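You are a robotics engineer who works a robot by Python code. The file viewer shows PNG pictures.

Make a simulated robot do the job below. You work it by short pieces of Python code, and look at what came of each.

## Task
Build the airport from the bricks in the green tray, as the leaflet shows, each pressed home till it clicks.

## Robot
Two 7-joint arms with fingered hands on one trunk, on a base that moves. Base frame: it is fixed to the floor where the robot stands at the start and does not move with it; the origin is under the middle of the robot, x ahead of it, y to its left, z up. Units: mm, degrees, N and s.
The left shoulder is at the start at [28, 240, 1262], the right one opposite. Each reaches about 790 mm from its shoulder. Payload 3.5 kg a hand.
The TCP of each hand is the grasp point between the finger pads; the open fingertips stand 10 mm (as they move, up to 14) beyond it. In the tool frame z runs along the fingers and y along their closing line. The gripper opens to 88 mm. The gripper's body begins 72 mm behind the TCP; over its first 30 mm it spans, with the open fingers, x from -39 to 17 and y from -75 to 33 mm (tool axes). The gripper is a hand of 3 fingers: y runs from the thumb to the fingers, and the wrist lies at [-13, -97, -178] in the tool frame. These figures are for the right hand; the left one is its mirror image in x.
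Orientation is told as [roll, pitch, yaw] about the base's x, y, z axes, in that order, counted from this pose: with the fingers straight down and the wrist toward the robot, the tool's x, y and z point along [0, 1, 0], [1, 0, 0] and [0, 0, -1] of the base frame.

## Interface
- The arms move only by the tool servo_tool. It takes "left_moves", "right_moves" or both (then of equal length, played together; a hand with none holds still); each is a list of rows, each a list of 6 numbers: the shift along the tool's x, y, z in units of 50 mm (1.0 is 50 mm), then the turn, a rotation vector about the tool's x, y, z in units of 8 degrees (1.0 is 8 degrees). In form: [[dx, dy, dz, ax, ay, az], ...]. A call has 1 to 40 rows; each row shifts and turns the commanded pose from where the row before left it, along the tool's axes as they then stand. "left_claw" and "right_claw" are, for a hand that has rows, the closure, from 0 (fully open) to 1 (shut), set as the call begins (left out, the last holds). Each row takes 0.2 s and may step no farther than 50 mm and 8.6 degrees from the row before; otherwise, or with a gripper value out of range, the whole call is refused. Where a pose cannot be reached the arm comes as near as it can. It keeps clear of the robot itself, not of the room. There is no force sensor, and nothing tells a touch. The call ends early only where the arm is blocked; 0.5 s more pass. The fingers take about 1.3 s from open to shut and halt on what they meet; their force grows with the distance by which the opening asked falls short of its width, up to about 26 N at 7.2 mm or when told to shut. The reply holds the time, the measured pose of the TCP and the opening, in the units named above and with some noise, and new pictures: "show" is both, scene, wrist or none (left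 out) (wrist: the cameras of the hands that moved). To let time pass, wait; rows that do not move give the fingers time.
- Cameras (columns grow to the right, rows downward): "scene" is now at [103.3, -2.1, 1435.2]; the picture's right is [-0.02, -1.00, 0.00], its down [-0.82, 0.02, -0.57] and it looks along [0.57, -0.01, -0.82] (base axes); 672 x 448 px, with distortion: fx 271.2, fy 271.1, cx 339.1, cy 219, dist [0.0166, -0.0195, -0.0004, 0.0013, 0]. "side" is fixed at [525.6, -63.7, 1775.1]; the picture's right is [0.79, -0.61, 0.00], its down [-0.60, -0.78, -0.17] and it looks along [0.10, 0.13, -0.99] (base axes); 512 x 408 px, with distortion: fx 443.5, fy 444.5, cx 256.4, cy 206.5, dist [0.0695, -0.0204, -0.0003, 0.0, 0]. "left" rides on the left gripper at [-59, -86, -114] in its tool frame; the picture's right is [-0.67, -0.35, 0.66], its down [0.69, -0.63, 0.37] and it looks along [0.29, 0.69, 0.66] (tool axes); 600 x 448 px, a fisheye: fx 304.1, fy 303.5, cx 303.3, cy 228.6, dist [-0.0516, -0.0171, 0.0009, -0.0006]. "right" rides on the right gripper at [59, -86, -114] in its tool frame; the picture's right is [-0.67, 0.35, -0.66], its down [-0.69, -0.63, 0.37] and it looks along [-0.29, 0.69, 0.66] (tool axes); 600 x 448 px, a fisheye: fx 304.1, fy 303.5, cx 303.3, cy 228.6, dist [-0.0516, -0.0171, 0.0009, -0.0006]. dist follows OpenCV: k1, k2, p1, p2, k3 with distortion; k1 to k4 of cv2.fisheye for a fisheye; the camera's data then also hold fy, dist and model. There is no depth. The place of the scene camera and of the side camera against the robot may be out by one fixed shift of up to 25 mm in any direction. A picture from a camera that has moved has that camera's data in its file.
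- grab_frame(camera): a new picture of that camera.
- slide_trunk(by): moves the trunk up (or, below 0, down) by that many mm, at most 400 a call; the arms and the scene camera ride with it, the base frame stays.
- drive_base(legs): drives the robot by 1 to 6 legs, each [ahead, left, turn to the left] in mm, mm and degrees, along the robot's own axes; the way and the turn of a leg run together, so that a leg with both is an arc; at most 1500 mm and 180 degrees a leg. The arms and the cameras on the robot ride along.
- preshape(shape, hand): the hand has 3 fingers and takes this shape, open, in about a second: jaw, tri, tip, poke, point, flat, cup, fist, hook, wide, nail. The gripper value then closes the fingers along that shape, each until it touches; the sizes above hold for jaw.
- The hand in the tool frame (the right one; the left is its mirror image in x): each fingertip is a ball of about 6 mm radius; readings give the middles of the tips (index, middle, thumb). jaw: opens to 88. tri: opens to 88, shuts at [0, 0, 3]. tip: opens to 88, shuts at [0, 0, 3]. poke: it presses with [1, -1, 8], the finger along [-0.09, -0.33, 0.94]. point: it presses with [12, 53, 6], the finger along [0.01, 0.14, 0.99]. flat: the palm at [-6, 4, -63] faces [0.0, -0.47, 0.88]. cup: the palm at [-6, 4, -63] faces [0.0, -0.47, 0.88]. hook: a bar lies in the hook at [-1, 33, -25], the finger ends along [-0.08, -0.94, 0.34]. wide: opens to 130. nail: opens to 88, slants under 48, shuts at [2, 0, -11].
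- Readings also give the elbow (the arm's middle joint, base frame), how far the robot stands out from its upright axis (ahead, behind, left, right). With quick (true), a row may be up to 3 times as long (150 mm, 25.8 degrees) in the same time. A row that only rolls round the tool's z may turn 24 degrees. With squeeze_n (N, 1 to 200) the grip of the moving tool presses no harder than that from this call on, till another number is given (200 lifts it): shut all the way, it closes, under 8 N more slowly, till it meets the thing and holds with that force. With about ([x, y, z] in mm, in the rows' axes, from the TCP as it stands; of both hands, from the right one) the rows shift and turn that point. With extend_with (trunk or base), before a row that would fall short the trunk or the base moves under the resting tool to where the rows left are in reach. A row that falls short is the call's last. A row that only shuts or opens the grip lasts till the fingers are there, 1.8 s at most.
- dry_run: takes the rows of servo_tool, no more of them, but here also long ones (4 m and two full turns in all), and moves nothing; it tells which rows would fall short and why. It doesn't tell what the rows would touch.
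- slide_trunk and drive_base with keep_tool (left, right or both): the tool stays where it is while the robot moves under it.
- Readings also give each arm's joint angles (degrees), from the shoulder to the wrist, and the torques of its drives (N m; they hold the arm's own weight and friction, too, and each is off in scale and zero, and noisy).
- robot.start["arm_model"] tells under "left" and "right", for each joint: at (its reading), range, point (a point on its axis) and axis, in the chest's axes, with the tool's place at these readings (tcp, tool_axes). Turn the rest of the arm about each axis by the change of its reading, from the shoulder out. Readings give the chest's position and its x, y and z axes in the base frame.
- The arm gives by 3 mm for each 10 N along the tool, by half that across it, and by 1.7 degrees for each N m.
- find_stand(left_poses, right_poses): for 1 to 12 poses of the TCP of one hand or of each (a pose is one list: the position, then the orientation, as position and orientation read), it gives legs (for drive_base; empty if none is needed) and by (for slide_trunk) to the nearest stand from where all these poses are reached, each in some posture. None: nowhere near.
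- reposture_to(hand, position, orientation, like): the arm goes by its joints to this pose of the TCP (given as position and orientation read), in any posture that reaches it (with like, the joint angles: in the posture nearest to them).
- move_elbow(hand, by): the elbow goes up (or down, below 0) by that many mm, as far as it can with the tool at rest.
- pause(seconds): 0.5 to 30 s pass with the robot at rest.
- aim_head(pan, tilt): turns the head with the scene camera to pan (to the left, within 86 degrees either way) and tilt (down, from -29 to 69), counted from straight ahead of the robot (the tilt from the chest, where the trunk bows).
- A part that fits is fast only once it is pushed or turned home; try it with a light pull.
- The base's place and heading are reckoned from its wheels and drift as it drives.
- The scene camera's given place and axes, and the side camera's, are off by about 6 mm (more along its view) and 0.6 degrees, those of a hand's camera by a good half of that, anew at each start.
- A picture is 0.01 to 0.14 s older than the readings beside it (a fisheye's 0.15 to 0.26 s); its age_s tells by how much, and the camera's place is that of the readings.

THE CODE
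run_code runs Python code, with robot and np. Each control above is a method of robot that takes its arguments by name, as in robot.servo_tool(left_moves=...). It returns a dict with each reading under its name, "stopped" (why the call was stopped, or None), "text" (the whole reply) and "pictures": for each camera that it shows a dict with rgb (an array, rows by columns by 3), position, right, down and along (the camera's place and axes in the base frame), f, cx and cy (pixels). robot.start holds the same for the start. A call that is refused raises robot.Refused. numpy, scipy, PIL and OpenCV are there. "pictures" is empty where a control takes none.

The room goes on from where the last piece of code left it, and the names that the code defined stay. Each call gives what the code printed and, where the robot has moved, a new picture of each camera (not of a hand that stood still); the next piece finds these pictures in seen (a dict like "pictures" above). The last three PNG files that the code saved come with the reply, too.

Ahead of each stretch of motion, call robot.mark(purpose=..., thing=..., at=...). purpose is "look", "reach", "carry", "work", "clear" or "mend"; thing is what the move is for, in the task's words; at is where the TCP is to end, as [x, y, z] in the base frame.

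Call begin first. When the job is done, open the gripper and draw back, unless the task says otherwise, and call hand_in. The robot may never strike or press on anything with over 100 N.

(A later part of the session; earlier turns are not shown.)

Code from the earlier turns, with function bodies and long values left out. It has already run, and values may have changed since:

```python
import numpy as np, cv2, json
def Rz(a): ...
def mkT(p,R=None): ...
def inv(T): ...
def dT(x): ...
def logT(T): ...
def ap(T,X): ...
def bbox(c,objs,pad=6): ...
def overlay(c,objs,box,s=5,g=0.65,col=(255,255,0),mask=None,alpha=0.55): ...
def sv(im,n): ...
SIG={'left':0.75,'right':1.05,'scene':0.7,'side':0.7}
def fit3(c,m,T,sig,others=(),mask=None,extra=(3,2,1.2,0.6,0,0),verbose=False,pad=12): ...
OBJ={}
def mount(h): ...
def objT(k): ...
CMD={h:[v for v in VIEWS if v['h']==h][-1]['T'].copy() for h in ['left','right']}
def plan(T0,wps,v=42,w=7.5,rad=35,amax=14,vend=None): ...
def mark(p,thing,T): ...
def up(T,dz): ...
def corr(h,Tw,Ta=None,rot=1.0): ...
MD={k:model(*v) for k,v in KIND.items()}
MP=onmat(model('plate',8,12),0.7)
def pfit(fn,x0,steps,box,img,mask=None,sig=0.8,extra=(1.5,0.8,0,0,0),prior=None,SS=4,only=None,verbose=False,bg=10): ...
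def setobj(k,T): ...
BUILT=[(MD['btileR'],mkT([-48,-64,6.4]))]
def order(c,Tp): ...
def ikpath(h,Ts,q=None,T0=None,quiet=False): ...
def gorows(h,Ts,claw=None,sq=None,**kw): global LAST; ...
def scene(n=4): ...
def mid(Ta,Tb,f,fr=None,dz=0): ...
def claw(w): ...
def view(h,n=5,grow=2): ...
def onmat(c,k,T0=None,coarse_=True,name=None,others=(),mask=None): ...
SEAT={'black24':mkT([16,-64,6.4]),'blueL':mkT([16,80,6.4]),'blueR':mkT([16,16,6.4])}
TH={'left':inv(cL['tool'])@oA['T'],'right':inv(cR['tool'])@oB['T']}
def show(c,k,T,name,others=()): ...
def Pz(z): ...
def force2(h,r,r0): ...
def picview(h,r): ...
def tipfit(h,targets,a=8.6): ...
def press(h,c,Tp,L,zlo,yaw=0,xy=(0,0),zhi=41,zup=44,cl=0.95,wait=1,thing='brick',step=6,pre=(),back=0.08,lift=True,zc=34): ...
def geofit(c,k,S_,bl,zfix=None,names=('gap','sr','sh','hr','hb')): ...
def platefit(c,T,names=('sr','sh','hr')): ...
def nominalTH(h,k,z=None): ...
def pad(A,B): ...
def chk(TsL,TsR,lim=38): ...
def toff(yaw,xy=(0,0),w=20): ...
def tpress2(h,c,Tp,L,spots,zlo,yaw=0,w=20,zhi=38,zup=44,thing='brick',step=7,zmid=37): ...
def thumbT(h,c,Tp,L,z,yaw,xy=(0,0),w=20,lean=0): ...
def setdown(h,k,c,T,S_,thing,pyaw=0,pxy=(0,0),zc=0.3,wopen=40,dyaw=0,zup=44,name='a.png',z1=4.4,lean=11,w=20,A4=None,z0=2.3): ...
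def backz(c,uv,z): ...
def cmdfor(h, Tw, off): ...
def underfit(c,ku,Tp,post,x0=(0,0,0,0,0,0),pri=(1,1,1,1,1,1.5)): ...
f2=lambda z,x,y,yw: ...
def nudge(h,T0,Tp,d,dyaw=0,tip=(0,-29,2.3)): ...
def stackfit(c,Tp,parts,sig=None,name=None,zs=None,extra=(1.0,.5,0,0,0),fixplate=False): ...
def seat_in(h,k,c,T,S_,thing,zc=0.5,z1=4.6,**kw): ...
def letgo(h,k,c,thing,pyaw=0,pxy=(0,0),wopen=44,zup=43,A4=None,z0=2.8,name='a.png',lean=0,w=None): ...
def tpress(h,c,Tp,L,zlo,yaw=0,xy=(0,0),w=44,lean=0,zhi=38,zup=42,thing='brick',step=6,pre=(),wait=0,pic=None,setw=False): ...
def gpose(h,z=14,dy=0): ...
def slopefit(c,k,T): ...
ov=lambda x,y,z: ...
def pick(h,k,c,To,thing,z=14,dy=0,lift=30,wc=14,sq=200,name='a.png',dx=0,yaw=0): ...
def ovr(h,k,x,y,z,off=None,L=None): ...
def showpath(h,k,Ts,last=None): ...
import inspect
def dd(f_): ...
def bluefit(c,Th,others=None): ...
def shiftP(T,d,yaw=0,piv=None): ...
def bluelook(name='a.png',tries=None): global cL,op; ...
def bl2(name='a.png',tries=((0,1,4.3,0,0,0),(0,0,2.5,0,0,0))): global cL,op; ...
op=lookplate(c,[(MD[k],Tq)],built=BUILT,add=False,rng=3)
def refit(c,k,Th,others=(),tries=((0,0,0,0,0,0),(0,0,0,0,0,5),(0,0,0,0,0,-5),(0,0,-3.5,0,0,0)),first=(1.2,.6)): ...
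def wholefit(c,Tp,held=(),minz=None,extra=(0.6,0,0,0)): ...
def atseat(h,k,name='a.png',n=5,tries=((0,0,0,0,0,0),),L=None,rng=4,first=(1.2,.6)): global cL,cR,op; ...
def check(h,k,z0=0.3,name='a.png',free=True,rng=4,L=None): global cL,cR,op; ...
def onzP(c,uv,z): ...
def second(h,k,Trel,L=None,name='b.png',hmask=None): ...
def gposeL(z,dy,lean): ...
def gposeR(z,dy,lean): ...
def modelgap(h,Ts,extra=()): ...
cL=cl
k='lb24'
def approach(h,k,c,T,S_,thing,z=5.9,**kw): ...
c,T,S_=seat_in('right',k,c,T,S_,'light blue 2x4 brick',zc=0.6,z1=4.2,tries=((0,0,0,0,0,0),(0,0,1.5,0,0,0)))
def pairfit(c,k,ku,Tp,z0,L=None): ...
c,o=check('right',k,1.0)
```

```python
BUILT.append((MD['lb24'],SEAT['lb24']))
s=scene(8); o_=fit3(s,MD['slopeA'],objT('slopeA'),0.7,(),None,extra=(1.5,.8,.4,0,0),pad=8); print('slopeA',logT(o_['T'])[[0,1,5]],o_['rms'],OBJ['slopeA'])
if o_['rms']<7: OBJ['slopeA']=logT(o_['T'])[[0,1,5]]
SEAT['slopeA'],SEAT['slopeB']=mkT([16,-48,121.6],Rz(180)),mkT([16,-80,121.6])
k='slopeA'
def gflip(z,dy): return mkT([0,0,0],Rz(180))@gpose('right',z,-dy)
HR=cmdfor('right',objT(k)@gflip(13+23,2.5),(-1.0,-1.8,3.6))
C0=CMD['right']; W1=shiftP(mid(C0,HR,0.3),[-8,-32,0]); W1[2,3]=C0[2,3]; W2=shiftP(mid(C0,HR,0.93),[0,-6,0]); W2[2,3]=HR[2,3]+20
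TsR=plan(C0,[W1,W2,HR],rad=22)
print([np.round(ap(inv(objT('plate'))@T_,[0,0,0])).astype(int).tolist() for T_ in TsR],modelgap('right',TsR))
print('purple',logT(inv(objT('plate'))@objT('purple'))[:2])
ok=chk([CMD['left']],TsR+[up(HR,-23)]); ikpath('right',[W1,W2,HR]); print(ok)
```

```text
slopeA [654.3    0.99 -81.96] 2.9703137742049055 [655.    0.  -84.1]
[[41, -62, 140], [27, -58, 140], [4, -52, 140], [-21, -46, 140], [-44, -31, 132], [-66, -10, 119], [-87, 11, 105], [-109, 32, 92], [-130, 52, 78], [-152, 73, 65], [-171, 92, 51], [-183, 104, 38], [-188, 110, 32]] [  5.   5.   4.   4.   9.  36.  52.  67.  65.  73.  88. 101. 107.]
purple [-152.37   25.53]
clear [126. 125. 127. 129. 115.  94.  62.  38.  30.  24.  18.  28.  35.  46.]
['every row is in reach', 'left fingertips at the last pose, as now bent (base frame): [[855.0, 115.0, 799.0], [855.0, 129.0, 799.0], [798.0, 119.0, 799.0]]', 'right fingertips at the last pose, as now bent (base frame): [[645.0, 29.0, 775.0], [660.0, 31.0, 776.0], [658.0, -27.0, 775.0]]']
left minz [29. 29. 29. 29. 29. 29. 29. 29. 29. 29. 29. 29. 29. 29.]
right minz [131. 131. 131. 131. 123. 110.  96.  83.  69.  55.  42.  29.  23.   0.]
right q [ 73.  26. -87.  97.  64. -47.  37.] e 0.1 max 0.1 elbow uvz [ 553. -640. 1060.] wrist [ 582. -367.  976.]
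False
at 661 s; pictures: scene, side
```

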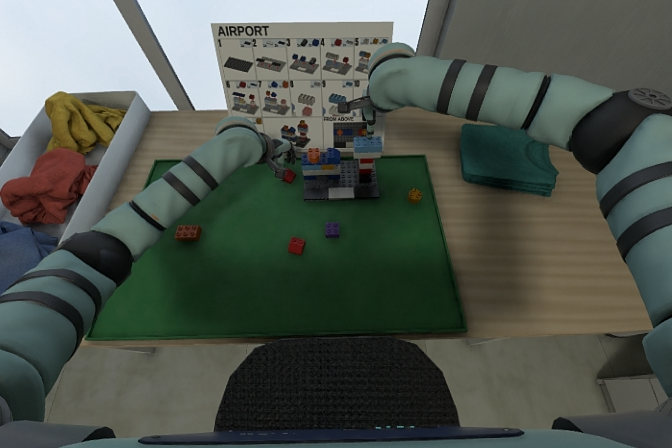

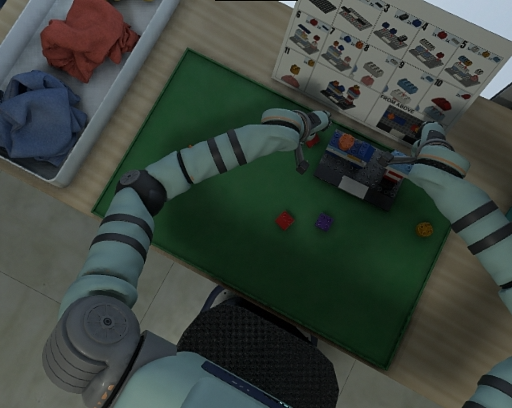

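```python
Pl=objT('plate')
def atP(T_,x,y,z): T2=T_.copy(); T2[:3,3]=ap(Pl,[x,y,z]); return T2
W0=atP(mid(C0,HR,0.1),20,-66,146); W1=atP(mid(C0,HR,0.3),-45,-55,144); W2=atP(mid(C0,HR,0.75),-170,30,85); W3=atP(mid(C0,HR,0.97),-194,98,50)
TsR=plan(C0,[W0,W1,W2,W3,HR],rad=20)
print([np.round(ap(inv(objT('plate'))@T_,[0,0,0])).astype(int).tolist() for T_ in TsR],modelgap('right',TsR))
assert chk([CMD['left']],TsR,lim=32)
mark('reach','red slope',HR)
r=gorows('right',TsR+[HR]*2)
c=view('right',6,1); o=onmat(c,k,name='a.png'); cR=c
```

```text
[[41, -64, 142], [25, -65, 144], [-2, -62, 145], [-34, -57, 144], [-63, -43, 136], [-90, -24, 123], [-118, -6, 110], [-145, 13, 97], [-169, 34, 83], [-182, 63, 68], [-190, 90, 53], [-190, 105, 40], [-188, 110, 32]] [  6.   9.   9.   9.  27.  51.  81.  87.  96. 100. 107. 108. 107.]
clear [128. 132. 138. 141. 129.  98.  76.  69.  70.  47.  36.  35.  35.]
['every row is in reach', 'left fingertips at the last pose, as now bent (base frame): [[855.0, 115.0, 799.0], [855.0, 129.0, 799.0], [798.0, 119.0, 799.0]]', 'right fingertips at the last pose, as now bent (base frame): [[645.0, 28.0, 797.0], [660.0, 30.0, 798.0], [658.0, -27.0, 798.0]]']
left minz [29. 29. 29. 29. 29. 29. 29. 29. 29. 29. 29. 29. 29.]
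right minz [133. 135. 136. 135. 126. 114. 101.  88.  74.  59.  44.  31.  23.]
right t 664.1 stop None pos [654.9, 0.1, 800.9] err [-1.34 -3.13  2.44] w 44.3 tips [[4.4, 28.8, 3.8], [-10.5, 28.5, 3.2], [-0.4, -29.2, 3.4]] tq [11.65, 1.88, 2.35, 2.08, -0.01, 0.05, -0.03]
  slopeA moved [ 0.51  0.66 -0.76] rms 2.9 tips rel part [-29.6  -5.3  31.6 -29.5   9.6  32.2  28.3   0.3  31.8]
at 664 s; pictures: scene, right, side, a.png
```

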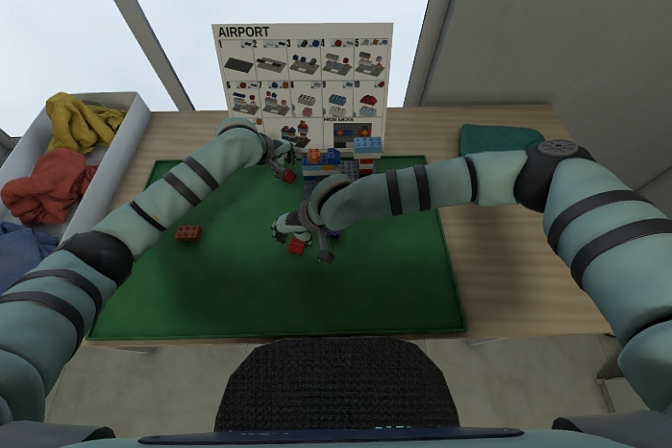

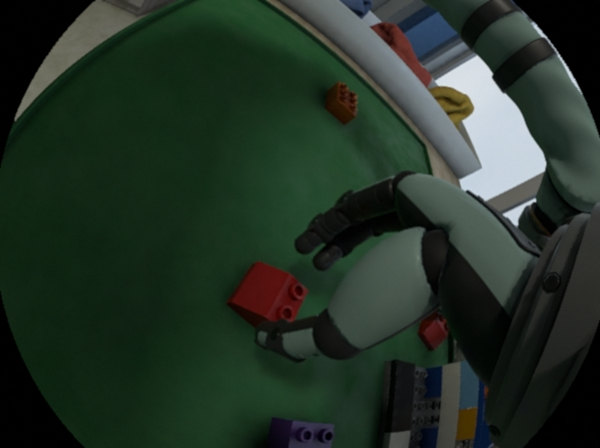

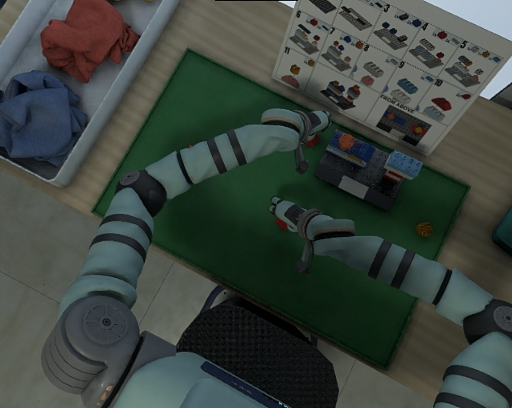

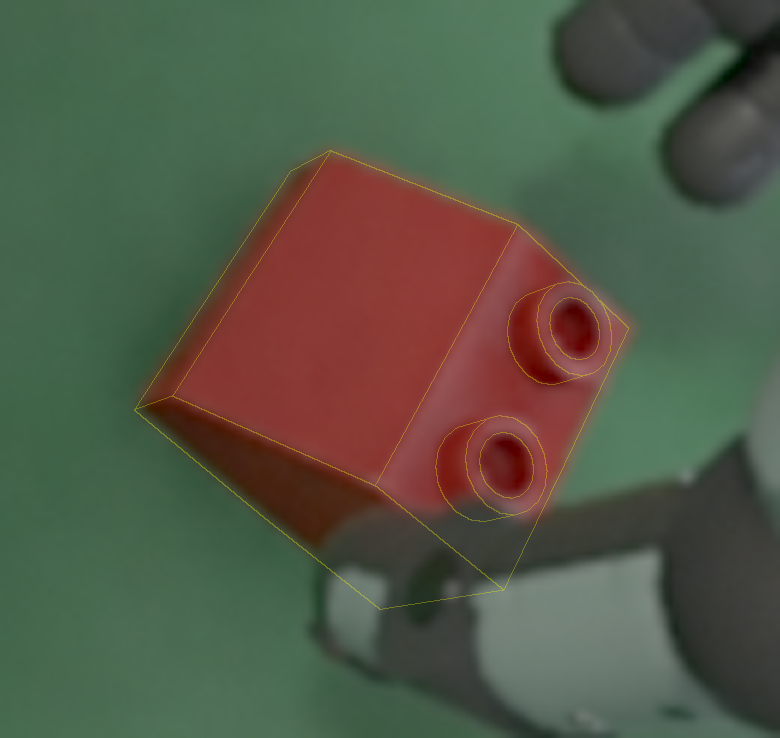

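```python
To=o['T']; setobj(k,To)
G_=To@gflip(12.8,2.7); G2=corr('right',G_,Ta=c['tool']); mark('reach','red slope',G2)
gorows('right',plan(CMD['right'],[up(G2,10),G2],rad=5,amax=8))
r=gorows('right',[G2]*5+plan(G2,[up(G2,26)],v=14,amax=7)+[up(G2,26)]*2,claw=claw(14),sq=12)
c=view('right',4,1); TH['right']=inv(G_)@To
Tb=refit(c,k,TH['right'],tries=((0,0,0,0,0,0),(0,0,-3,0,0,0))); TH['right']=inv(c['tool'])@Tb; show(c,k,Tb,'a.png')
```

```text
right t 665.1 stop None pos [656.1, 0.6, 777.4] err [-1.88 -2.28  1.43] w 44.3 tips [[4.4, 28.8, 3.8], [-10.5, 28.5, 3.2], [-0.4, -29.2, 3.4]] tq [11.71, 1.78, 2.21, 2.08, -0.03, 0.05, -0.01]
right t 668.1 stop None pos [655.3, 0.8, 806.2] err [-2.68 -2.08  4.23] w 24.6 tips [[5.3, 17.9, 4.4], [-9.2, 18.9, 2.6], [0.2, -21.4, 2.7]] tq [12.43, 1.62, 2.36, 1.62, 0.03, 0.17, -0.08]
 refit [ 0.54  0.54 -0.11  2.17  0.65  0.45] [2.2, 2.2] tips [-18.9  -4.2   8.5 -19.8  10.4   9.7  20.4   0.7  10.4]
at 668 s; pictures: scene, right, side, a.png
```

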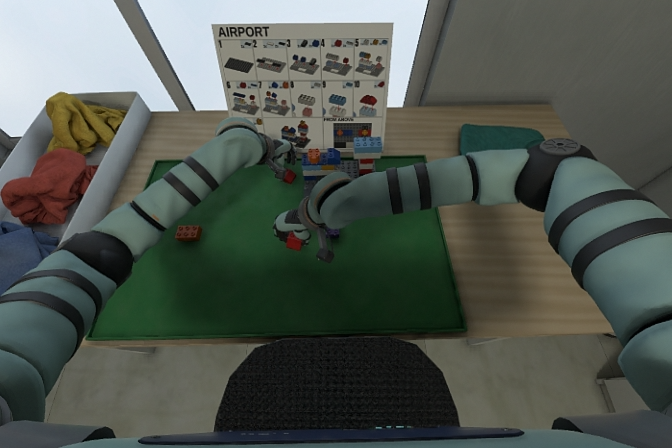

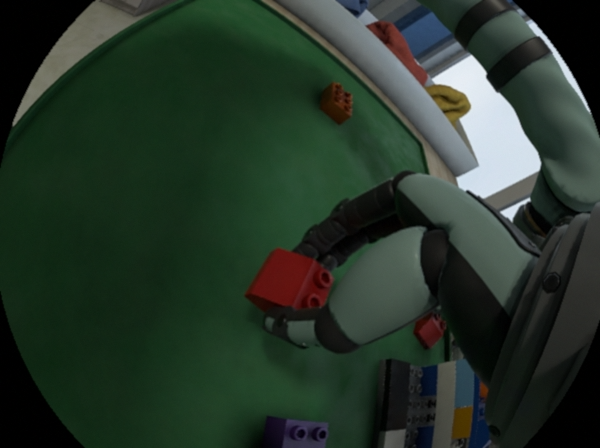

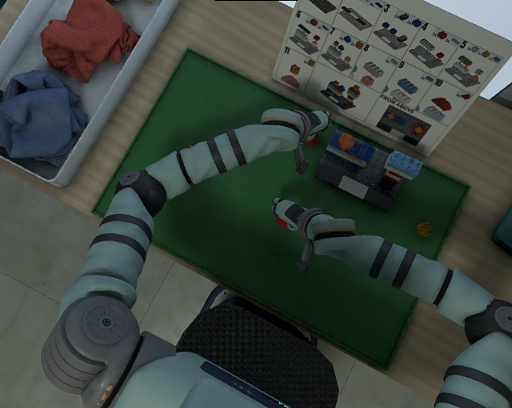

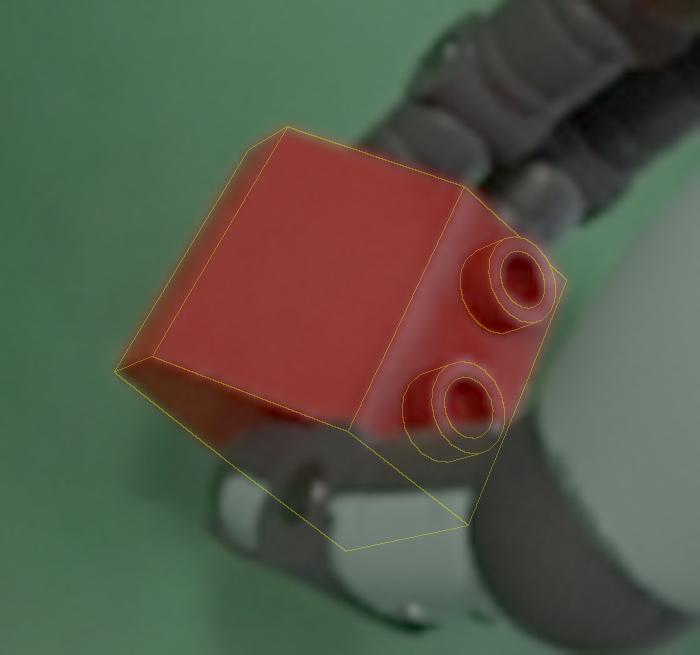

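```python
A=ovr('right',k,0,0,14,off=(-1.6,-1.6,3.0)); C0=CMD['right']; Pl=objT('plate')
W1=atP(mid(C0,A,0.06),-193,92,52); W2=atP(mid(C0,A,0.3),-168,28,88); W3=atP(mid(C0,A,0.85),-50,-42,156); W4=atP(A,8,-49,156)
TsR=plan(C0,[W1,W2,W3,W4,A],rad=18,v=34,w=6.5,amax=9,vend=8); showpath('right',k,TsR); print(modelgap('right',TsR))
assert chk([CMD['left']],TsR,lim=30)
mark('carry','red slope',A)
r=gorows('right',TsR+[A]*2)
c,T,S_=atseat('right',k,tries=((0,0,0,0,0,0),(0,0,-2,0,0,0)))
```

```text
[[-189, 104, 27], [-192, 94, 36], [-189, 78, 47], [-180, 56, 59], [-171, 34, 72], [-156, 20, 83], [-138, 9, 93], [-119, -1, 104], [-101, -12, 114], [-83, -22, 125], [-65, -33, 135], [-43, -42, 142], [-16, -45, 143], [4, -47, 142], [14, -47, 136], [18, -47, 133]]
[105. 106. 103.  99.  96.  92.  90.  82.  62.  47.  31.  21.  19.  18.  16.  13.]
clear [ 32.  35.  40.  52.  71.  69.  68.  74.  88. 107. 130. 136. 128. 125. 121. 119.]
['every row is in reach', 'left fingertips at the last pose, as now bent (base frame): [[855.0, 115.0, 799.0], [855.0, 129.0, 799.0], [798.0, 119.0, 799.0]]', 'right fingertips at the last pose, as now bent (base frame): [[923.0, -38.0, 910.0], [930.0, -51.0, 911.0], [890.0, -60.0, 911.0]]']
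left minz [29. 29. 29. 29. 29. 29. 29. 29. 29. 29. 29. 29. 29. 29. 29. 29.]
right minz [ 31.  40.  50.  63.  75.  86.  97. 107. 118. 128. 138. 145. 146. 144. 139. 135.]
right t 671.9 stop None pos [910.0, -51.0, 914.9] err [-1.13 -1.65  3.38] w 24.9 tips [[6.6, 18.1, 2.8], [-10.1, 19.1, 2.5], [0.2, -21.4, 2.7]] tq [14.11, 2.97, 2.55, 0.61, -0.28, -0.06, -0.03]
 plate search [1.  1.5 0.5] [873.32 -12.85 766.85  -0.3    0.2   25.78] rms 3.21
 whole [ 0.07  0.13 -0.47  0.36 -0.15 -0.02] 3.34
 refit [ 0.21 -1.32  0.47 -4.12  0.52  2.38] [3.1, 3.1] tips [-19.6  -4.    9.2 -19.7  12.8  10.   20.2   0.4  10.2]
 rel seat [ 0.33 -0.57 15.3  -4.22  0.88  2.61] | by hold [ 0.26  0.66 15.04 -0.11  0.37  0.22]
at 672 s; pictures: scene, right, side, a.png
```

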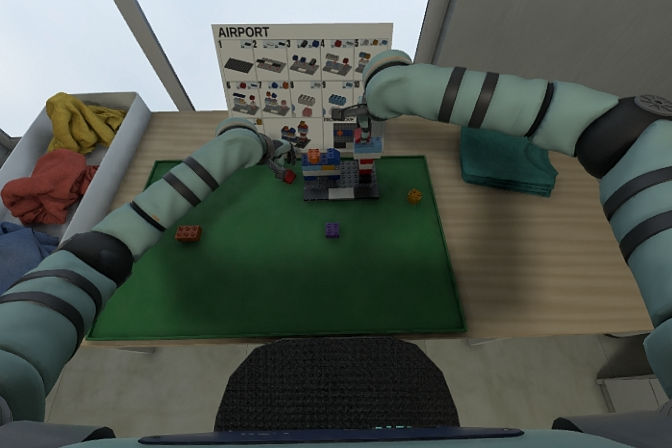

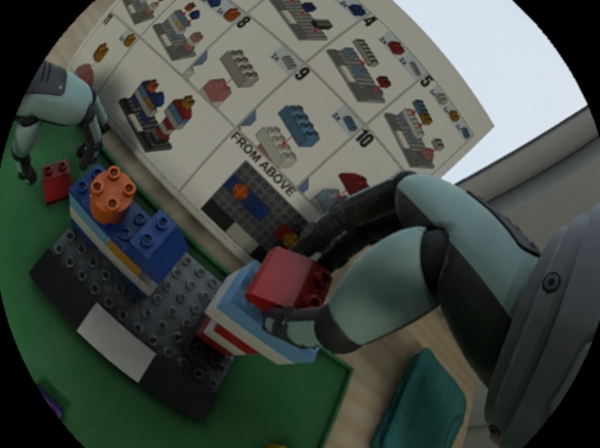

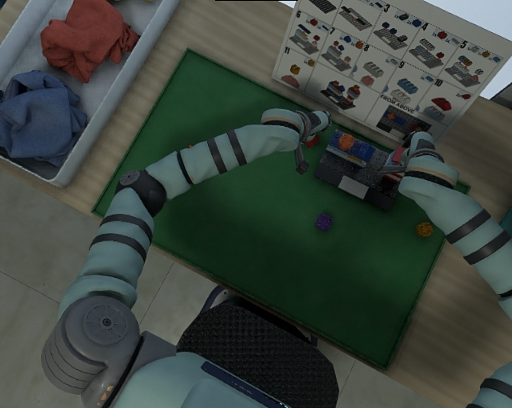

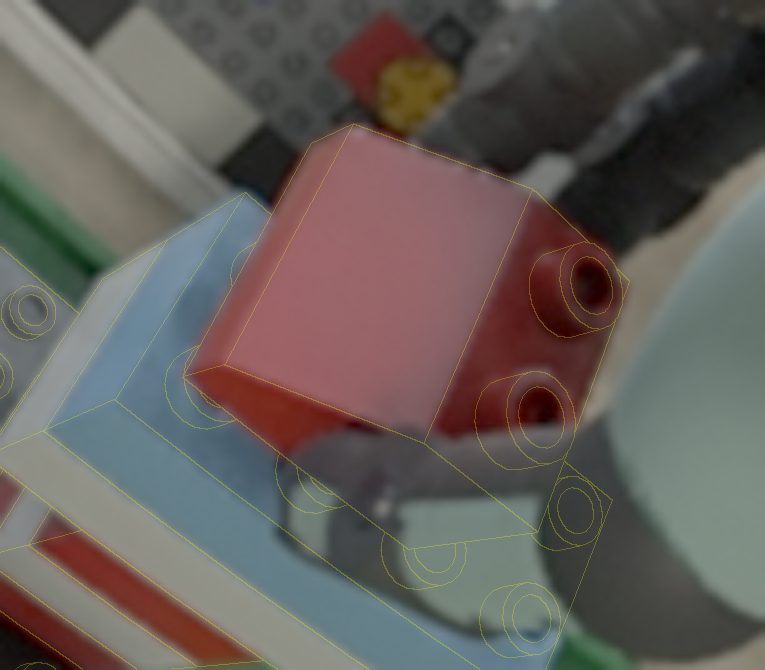

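```python
Told=S_@dT([0.26,0.66,15.04,-0.11,0.37,0.22])
c8=view('right',10,1); b=bbox(c8,[(MD[k],T)],10)
sv(np.hstack([np.array(overlay(c8,[(MD[k],t_)],b,7,alpha=.3,g=0.6)) for t_ in (Told,T)]),'a.png')
```

```text
at 672 s; pictures: a.png
```

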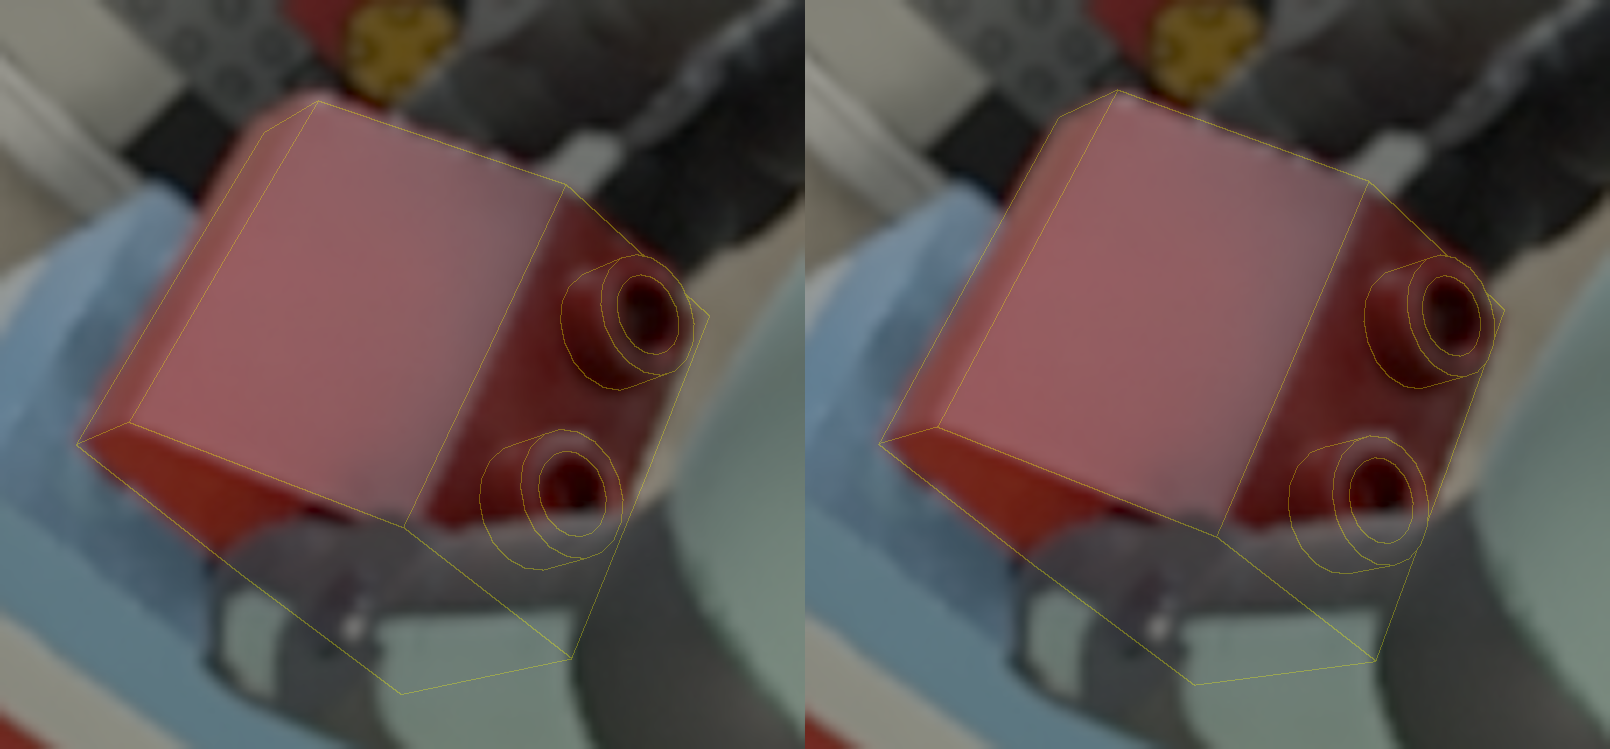

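```python
Tq=mid(Told,T,0.7)
c,T,S_=approach('right',k,c,Tq,S_,'red slope',z=5.8,n=8)
```

```text
right t 672.8 stop None pos [909.3, -50.8, 904.8] err [-1.99 -2.02  2.62] w 24.9 tips [[6.6, 18.1, 2.8], [-10.1, 19.1, 2.5], [0.2, -21.4, 2.7]] tq [14.53, 3.53, 2.51, 0.7, -0.24, -0.1, -0.06]
 plate search [-2.   -1.    0.75] [871.86 -14.08 766.15  -0.55   0.01  25.82] rms 3.14
 whole [ 0.02  0.08 -0.25  0.55  0.05 -0.07] 3.37
 refit [-0.14  0.06  0.03  0.03  0.53 -0.03] [3.1] tips [-19.4  -4.1   9.2 -19.6  12.6  10.   20.4   0.3  10.6]
 rel seat [ 0.19 -0.75  5.06 -1.48  0.85  0.75] | by hold [ 0.3  -0.79  5.01 -1.5   0.31  0.79]
at 673 s; pictures: scene, right, side, a.png
```

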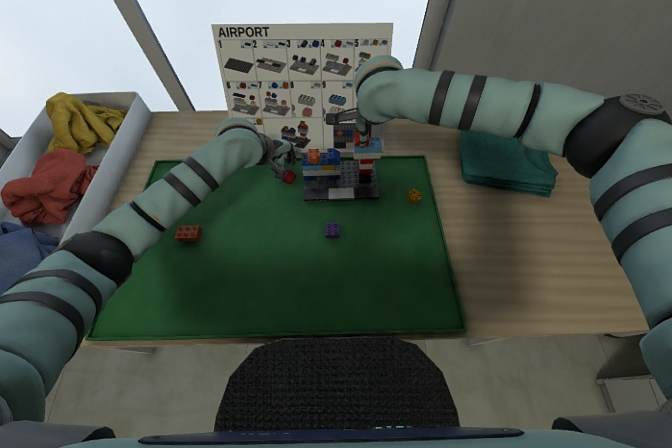

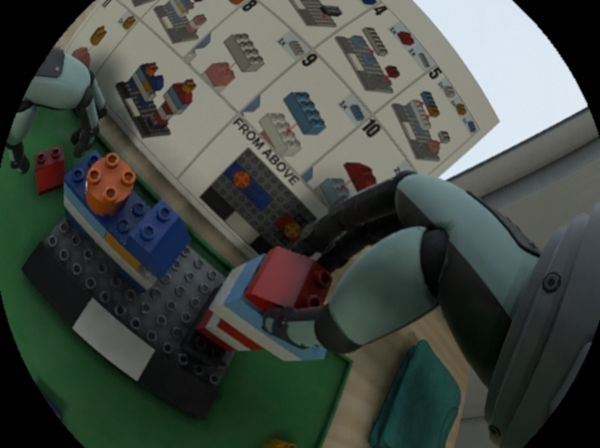

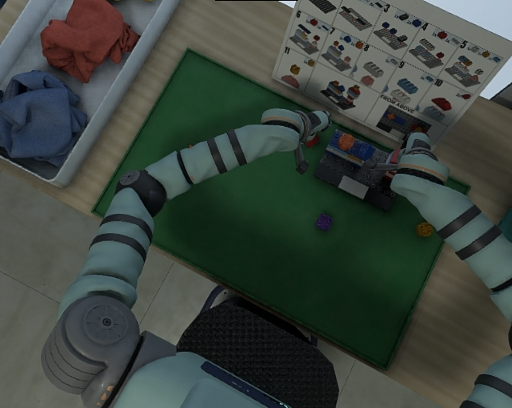

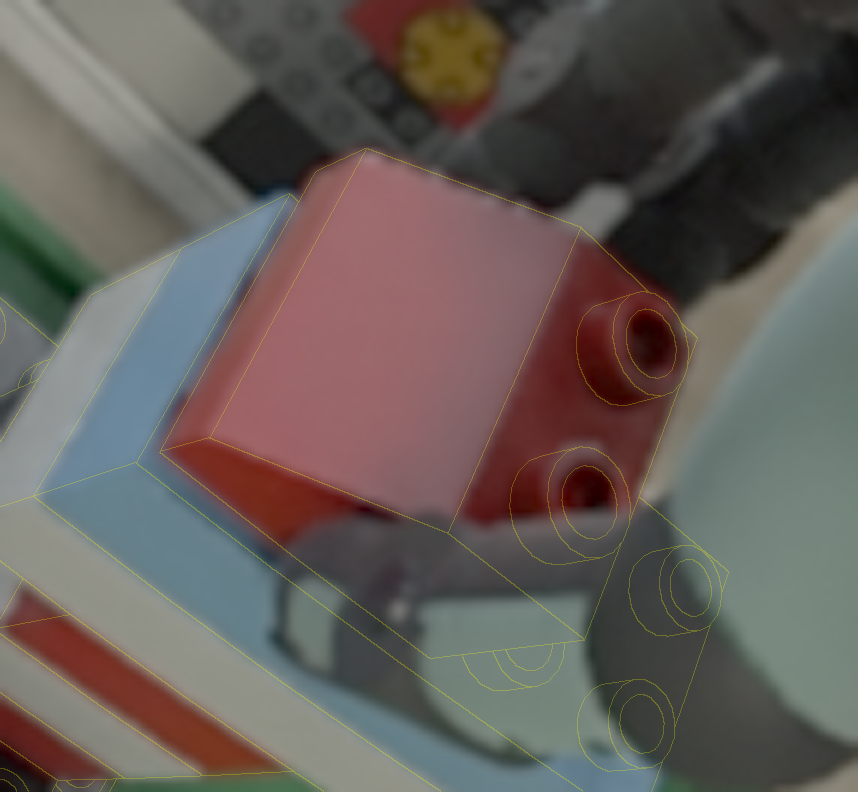

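```python
Tq=T@dT([0,0.3,0,1.0,-0.3,-0.5])
c,T,S_=seat_in('right',k,c,Tq,S_,'red slope',zc=0.8,z1=4.4,tries=((0,0,0,0,0,0),(0,0,1.5,0,0,0)))
```

```text
right t 673.7 stop None pos [909.3, -49.8, 903.2] err [-2.4  -0.84  5.27] w 26.1 tips [[5.1, 17.4, 2.5], [-10.7, 18.2, 2.7], [1.1, -21.0, 1.8]] tq [11.49, 3.28, 1.25, -0.09, 0.17, -0.23, -0.08]
 set force [-0.1  0.6  4.5]
 plate search [0.5 1.  0.5] [871.66 -13.45 766.52  -0.31  -0.14  25.77] rms 3.16
 whole [-0.06  0.09 -0.07  0.37  0.24  0.04] 3.34
 refit [-0.29  0.58  0.41  3.09  0.32 -2.3 ] [3.2, 3.2] tips [-18.3  -3.5   9.2 -18.9  12.3   8.6  20.1   0.2  11.1]
 rel seat [-0.25 -0.68  3.64  2.1   0.69 -2.05] | by hold [-0.07 -1.17  3.07 -0.98  0.38  0.26]
at 674 s; pictures: scene, side, a.png
```

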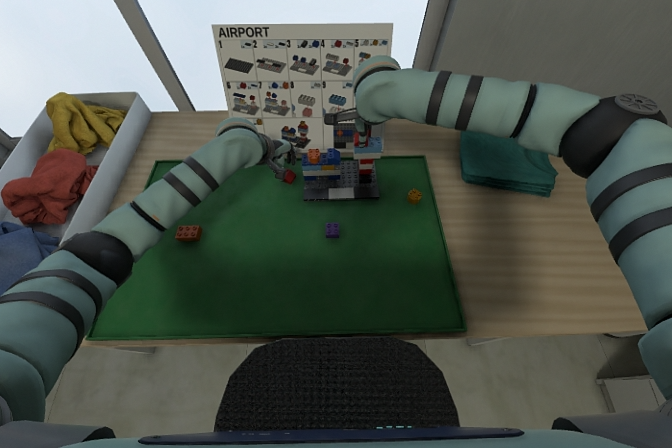

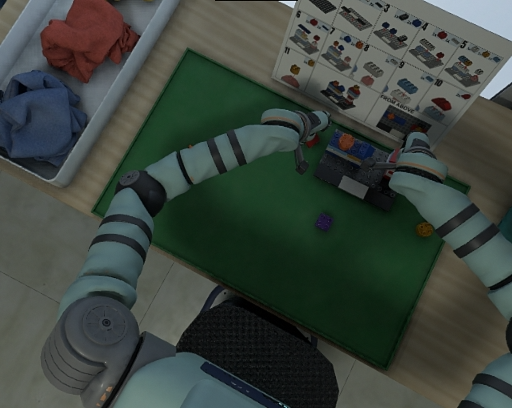

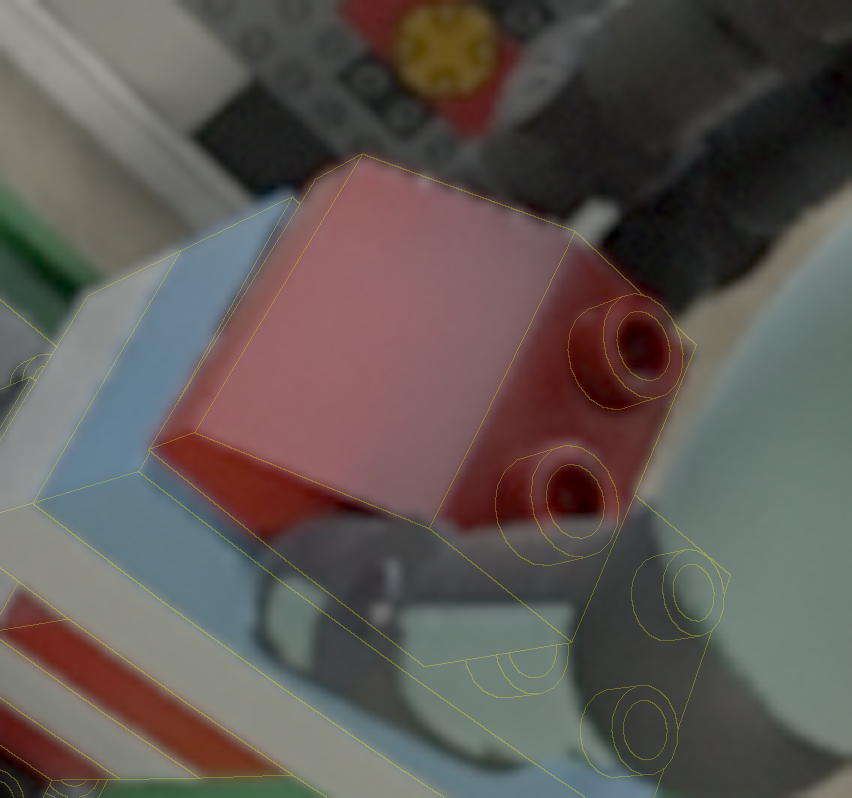

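```python
c=view('right',10,1)
o2=pairfit(c,k,'lb24',op['T'],3.6)
Tu=op['T']@SEAT['lb24']@dT(o2['x'][:6]); S2=Tu@inv(SEAT['lb24'])@SEAT[k]
b=bbox(c,[(MD[k],T)],14)
sv(np.hstack([np.array(overlay(c,[(MD['lb24'],Tu),(MD[k],t_)],b,6,alpha=.3,g=0.6)) for t_ in (S2@mkT([0,0,3]),S2@dT(o2['x'][6:]))]),'a.png')
```

```text
under [-0.09  0.48  1.08 -0.64 -0.3   0.45] part on it [-0.96  0.29  2.11  0.93  0.43 -2.32] sd [0.19 0.12 0.27 0.27 0.29 0.26] 2.77
at 674 s; pictures: a.png
```

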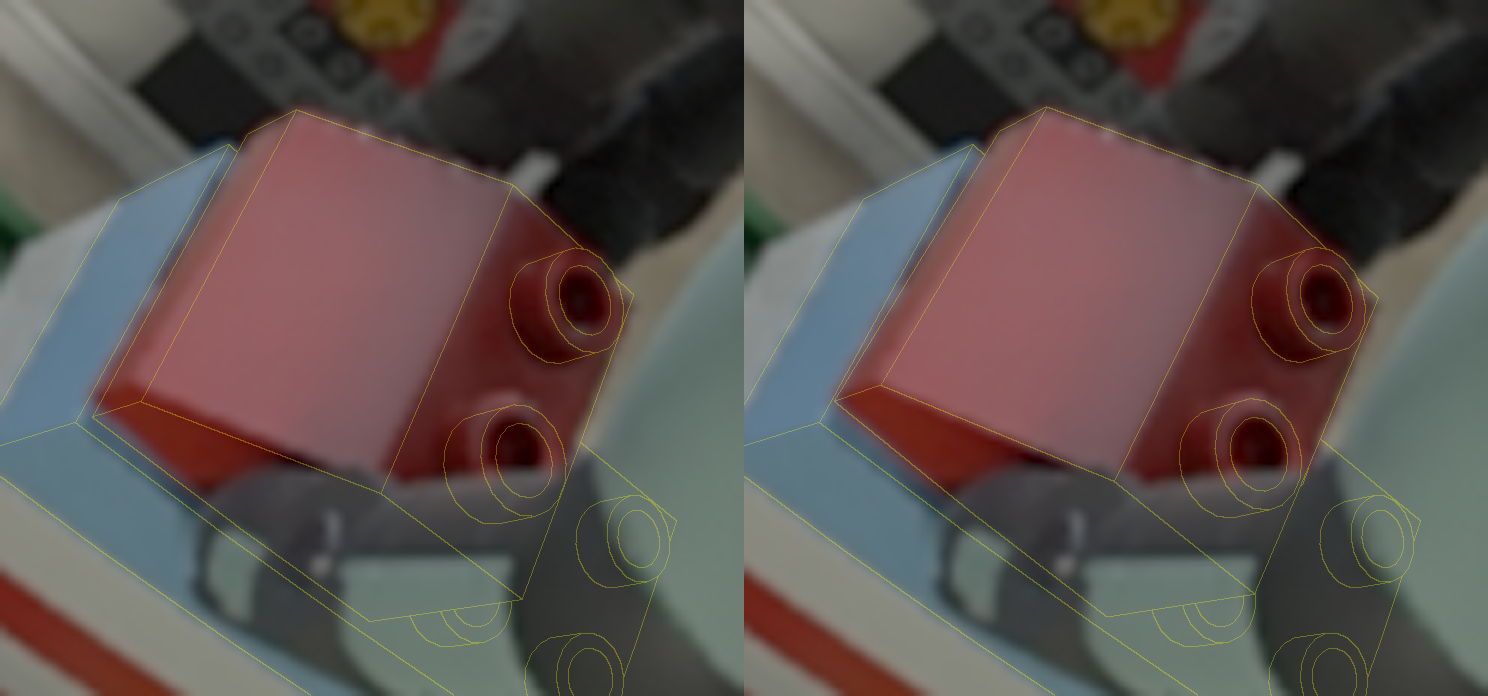

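```python
piv=ap(S2,[-8,4,10]); C0=CMD['right']
N1=shiftP(C0,[-0.1,-0.15,0.3],1.1,piv); N2=shiftP(C0,[-0.2,-0.3,-0.3],2.2,piv)
mark('carry','red slope',N2); r=gorows('right',[N1,N2,N2,N2])
c,T,S_=atseat('right',k,n=8,tries=((0,0,0,0,0,0),))
o2=pairfit(c,k,'lb24',op['T'],3.0)
```

```text
right t 674.6 stop None pos [909.5, -49.8, 903.0] err [-2.15 -0.33  5.37] w 26.0 tips [[5.1, 17.4, 2.5], [-10.7, 18.2, 2.7], [1.1, -21.0, 1.8]] tq [11.84, 3.11, 1.15, 0.51, 0.28, -0.22, -0.05]
Traceback (most recent call last):
  File "code424", line 3, in atseat
    c=view(h,n,1); held=[(MD[k],c['tool']@TH[h])]
  File "code262", line 10, in view
    c=getview(h,n=n); c['mask']=handmask(h,LAST[h+'_fingertips'],grow); return c
  File "code21", line 4, in getview
    cc['mask']=handmask(h,r[h+'_fingertips']); cc['tool']=VIEWS[vi]['T']; return cc
               ~~~~~~~~^^^^^^^^^^^^^^^^^^^^^^
  File "code23", line 4, in handmask
    c=withT(S2[h],mount(h)); t=proj(c,np.array(tips));
            ~~^^^
IndexError: only integers, slices (`:`), ellipsis (`...`), numpy.newaxis (`None`) and integer or boolean arrays are valid indices
at 675 s; pictures: scene, side
```

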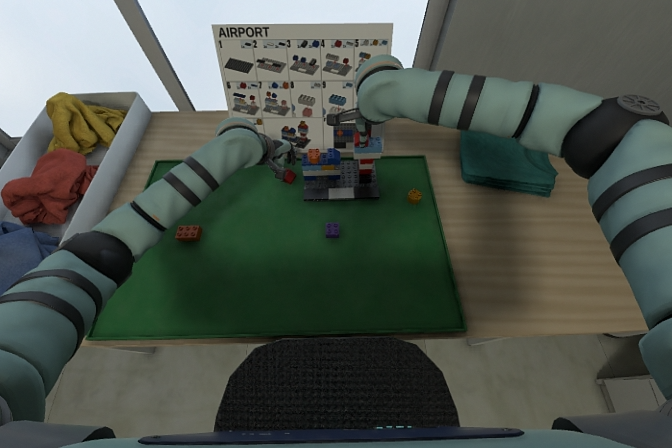

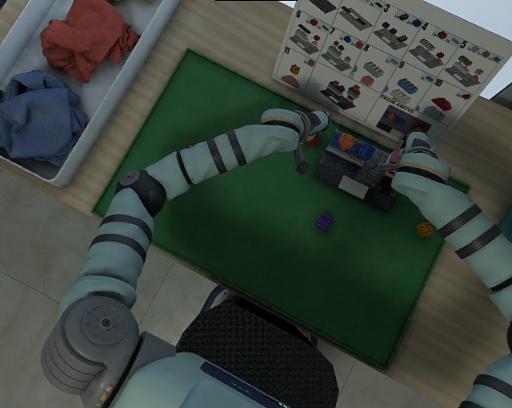

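```python
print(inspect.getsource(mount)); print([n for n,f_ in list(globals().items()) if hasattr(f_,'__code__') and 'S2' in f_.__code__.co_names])
S2={'left':{k_:v for k_,v in cL.items()},'right':{k_:v for k_,v in cR.items()}}
c,T,S_=atseat('right',k,n=8,tries=((0,0,0,0,0,0),))
o2=pairfit(c,k,'lb24',op['T'],3.0)
```

```text
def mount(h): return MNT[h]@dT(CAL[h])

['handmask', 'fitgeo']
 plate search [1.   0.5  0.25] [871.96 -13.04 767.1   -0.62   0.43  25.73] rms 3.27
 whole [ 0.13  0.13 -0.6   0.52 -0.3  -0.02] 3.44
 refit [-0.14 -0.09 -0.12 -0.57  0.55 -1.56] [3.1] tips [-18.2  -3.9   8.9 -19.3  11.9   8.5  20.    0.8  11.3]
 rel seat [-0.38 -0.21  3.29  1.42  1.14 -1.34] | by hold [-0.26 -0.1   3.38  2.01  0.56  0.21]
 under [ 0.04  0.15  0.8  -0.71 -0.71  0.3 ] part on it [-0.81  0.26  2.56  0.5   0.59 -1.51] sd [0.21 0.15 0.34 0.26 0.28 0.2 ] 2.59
at 675 s; pictures: a.png
```

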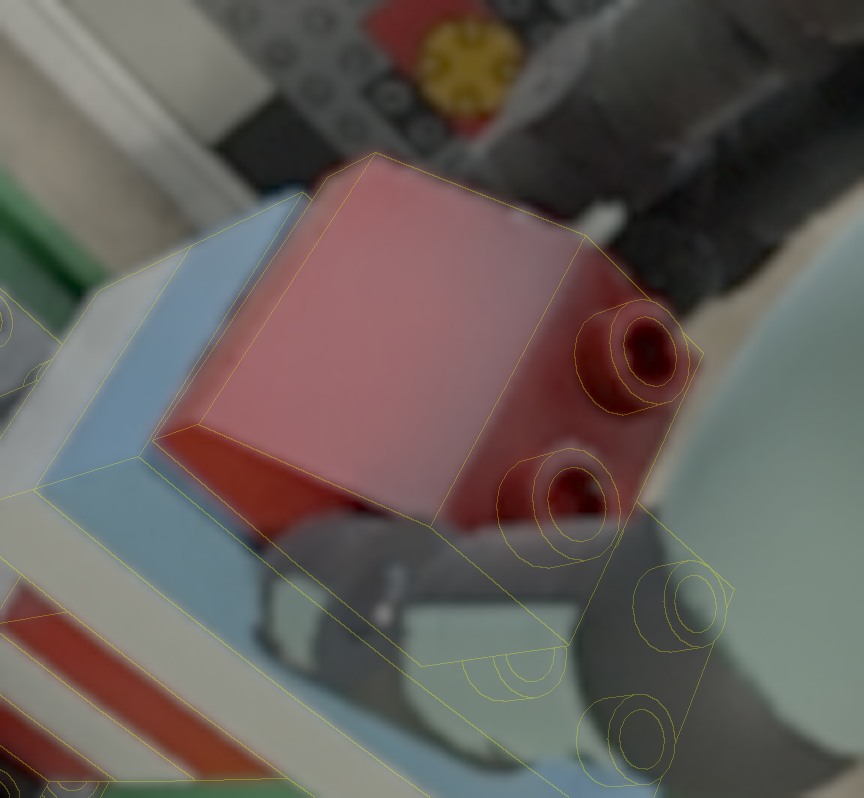

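```python
c,o=letgo('right',k,c,'red slope',0,(-0.5,-2.8),zup=43)
o2=pairfit(c,k,'lb24',op['T'],3.0)
```

```text
right t 676.5 stop None pos [935.9, -41.3, 928.1] err [-1.5  -2.31  3.06] w 42.4 tips [[5.6, 28.1, 3.7], [-8.7, 27.9, 3.2], [0.0, -29.0, 3.4]] tq [14.78, 3.62, 2.29, 0.57, -0.24, -0.05, -0.02]
 plate search [-0.5  -1.    0.25] [872.28 -13.82 767.05  -0.43   0.03  25.48] rms 3.18
 whole [-0.03  0.13 -0.17  0.41 -0.06  0.  ] 3.29
 free fit [-0.5   0.09  2.56 -1.44  0.69  1.03] 2.43
 on seat [-0.07 -0.02  3.23 -0.66  0.11  0.38] rms 2.49
 thumb [ 1.2 -3.5 37.2]
 under [ 0.02  0.11  0.25 -0.64 -0.24  0.01] part on it [-0.47  0.4   2.6  -1.99  0.23  0.84] sd [0.1  0.1  0.21 0.31 0.26 0.19] 2.76
at 677 s; pictures: scene, right, side, a.png
```

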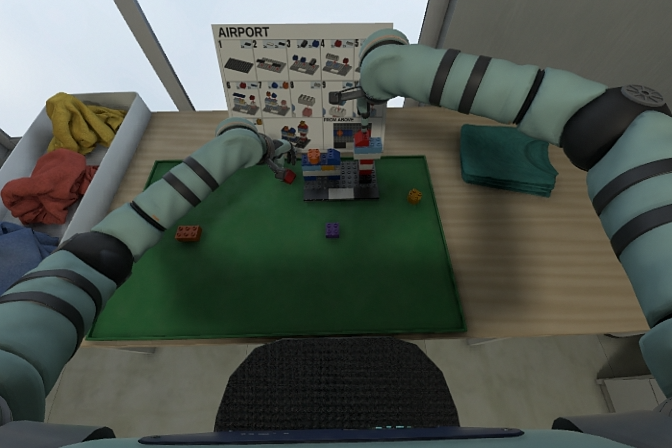

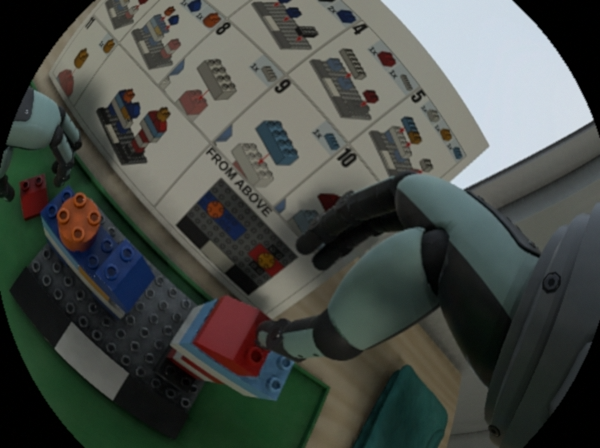

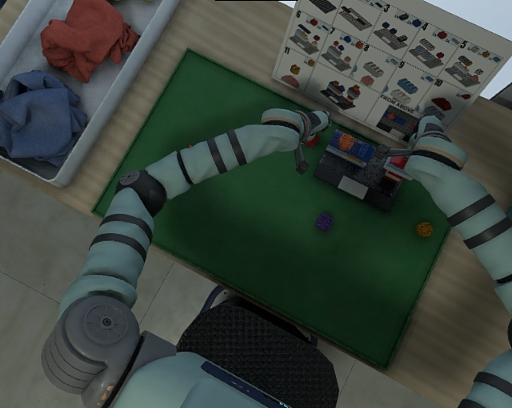

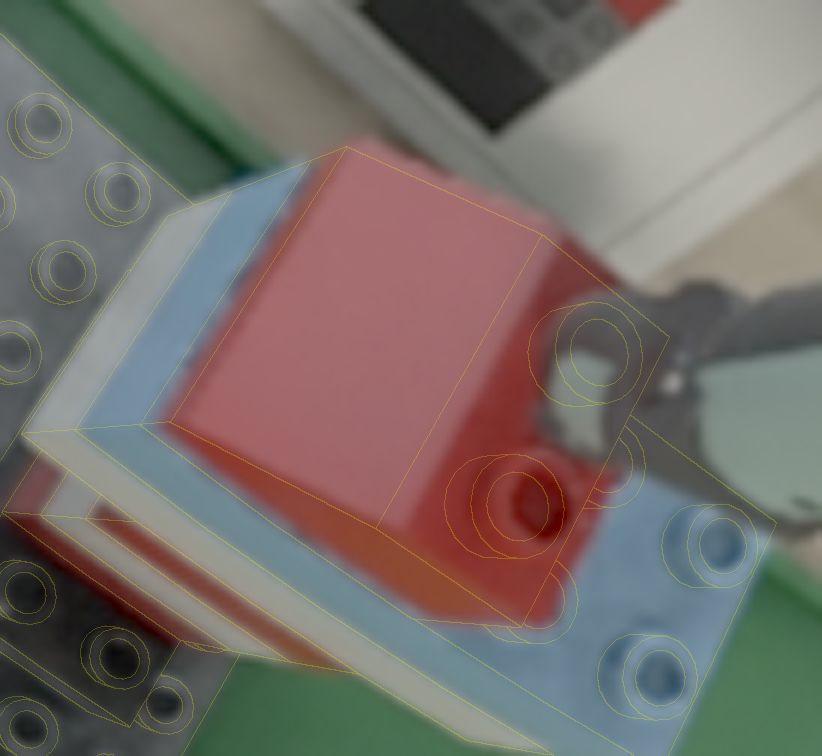

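```python
r0,r1=tpress('right',c,op['T'],SEAT[k],12.5,0,(-0.4,-3.0),zhi=36,zup=43,thing='red slope',pic='b.png')
c,o=check('right',k,0.3); o2=pairfit(c,k,'lb24',op['T'],o['x'][2])
```

```text
right t 678.2 stop None pos [931.6, -39.1, 913.6] err [-4.51  0.15 16.55] w 43.4 tips [[5.6, 28.1, 3.7], [-8.7, 27.9, 3.2], [-0.8, -27.1, 2.7]] tq [-1.79, -0.56, -4.88, -0.46, 1.86, -0.76, -0.28]
right t 679.5 stop None pos [933.5, -40.3, 930.6] err [-2.61 -1.05  3.05] w 43.6 tips [[5.6, 28.1, 3.7], [-8.7, 27.9, 3.2], [0.6, -28.6, 1.9]] tq [14.88, 3.55, 2.39, 0.56, -0.23, -0.18, -0.01]
 press force [ 2.3  0.5 24.4] thumb over seat [-0.6 -1.4 23.1]
 plate search [-1.  -0.5  0. ] [871.93 -14.3  765.82  -0.61  -0.05  25.09] rms 3.21
 whole [ 0.01  0.11 -0.07  0.58 -0.04  0.07] 3.29
 free fit [-0.41  0.52 -1.17 -0.45  1.23  0.66] 2.91
 on seat [-0.01  0.04  0.23 -0.05  1.39  0.3 ] rms 2.97
 thumb [ 0.1 -1.5 41.3]
 under [ 0.02 -0.13 -0.   -1.08 -0.58 -0.07] part on it [-0.49  0.63 -0.62 -1.34  0.68  0.71] sd [0.11 0.14 0.22 0.32 0.26 0.19] 3.01
at 679 s; pictures: scene, side, b.png, a.png
```

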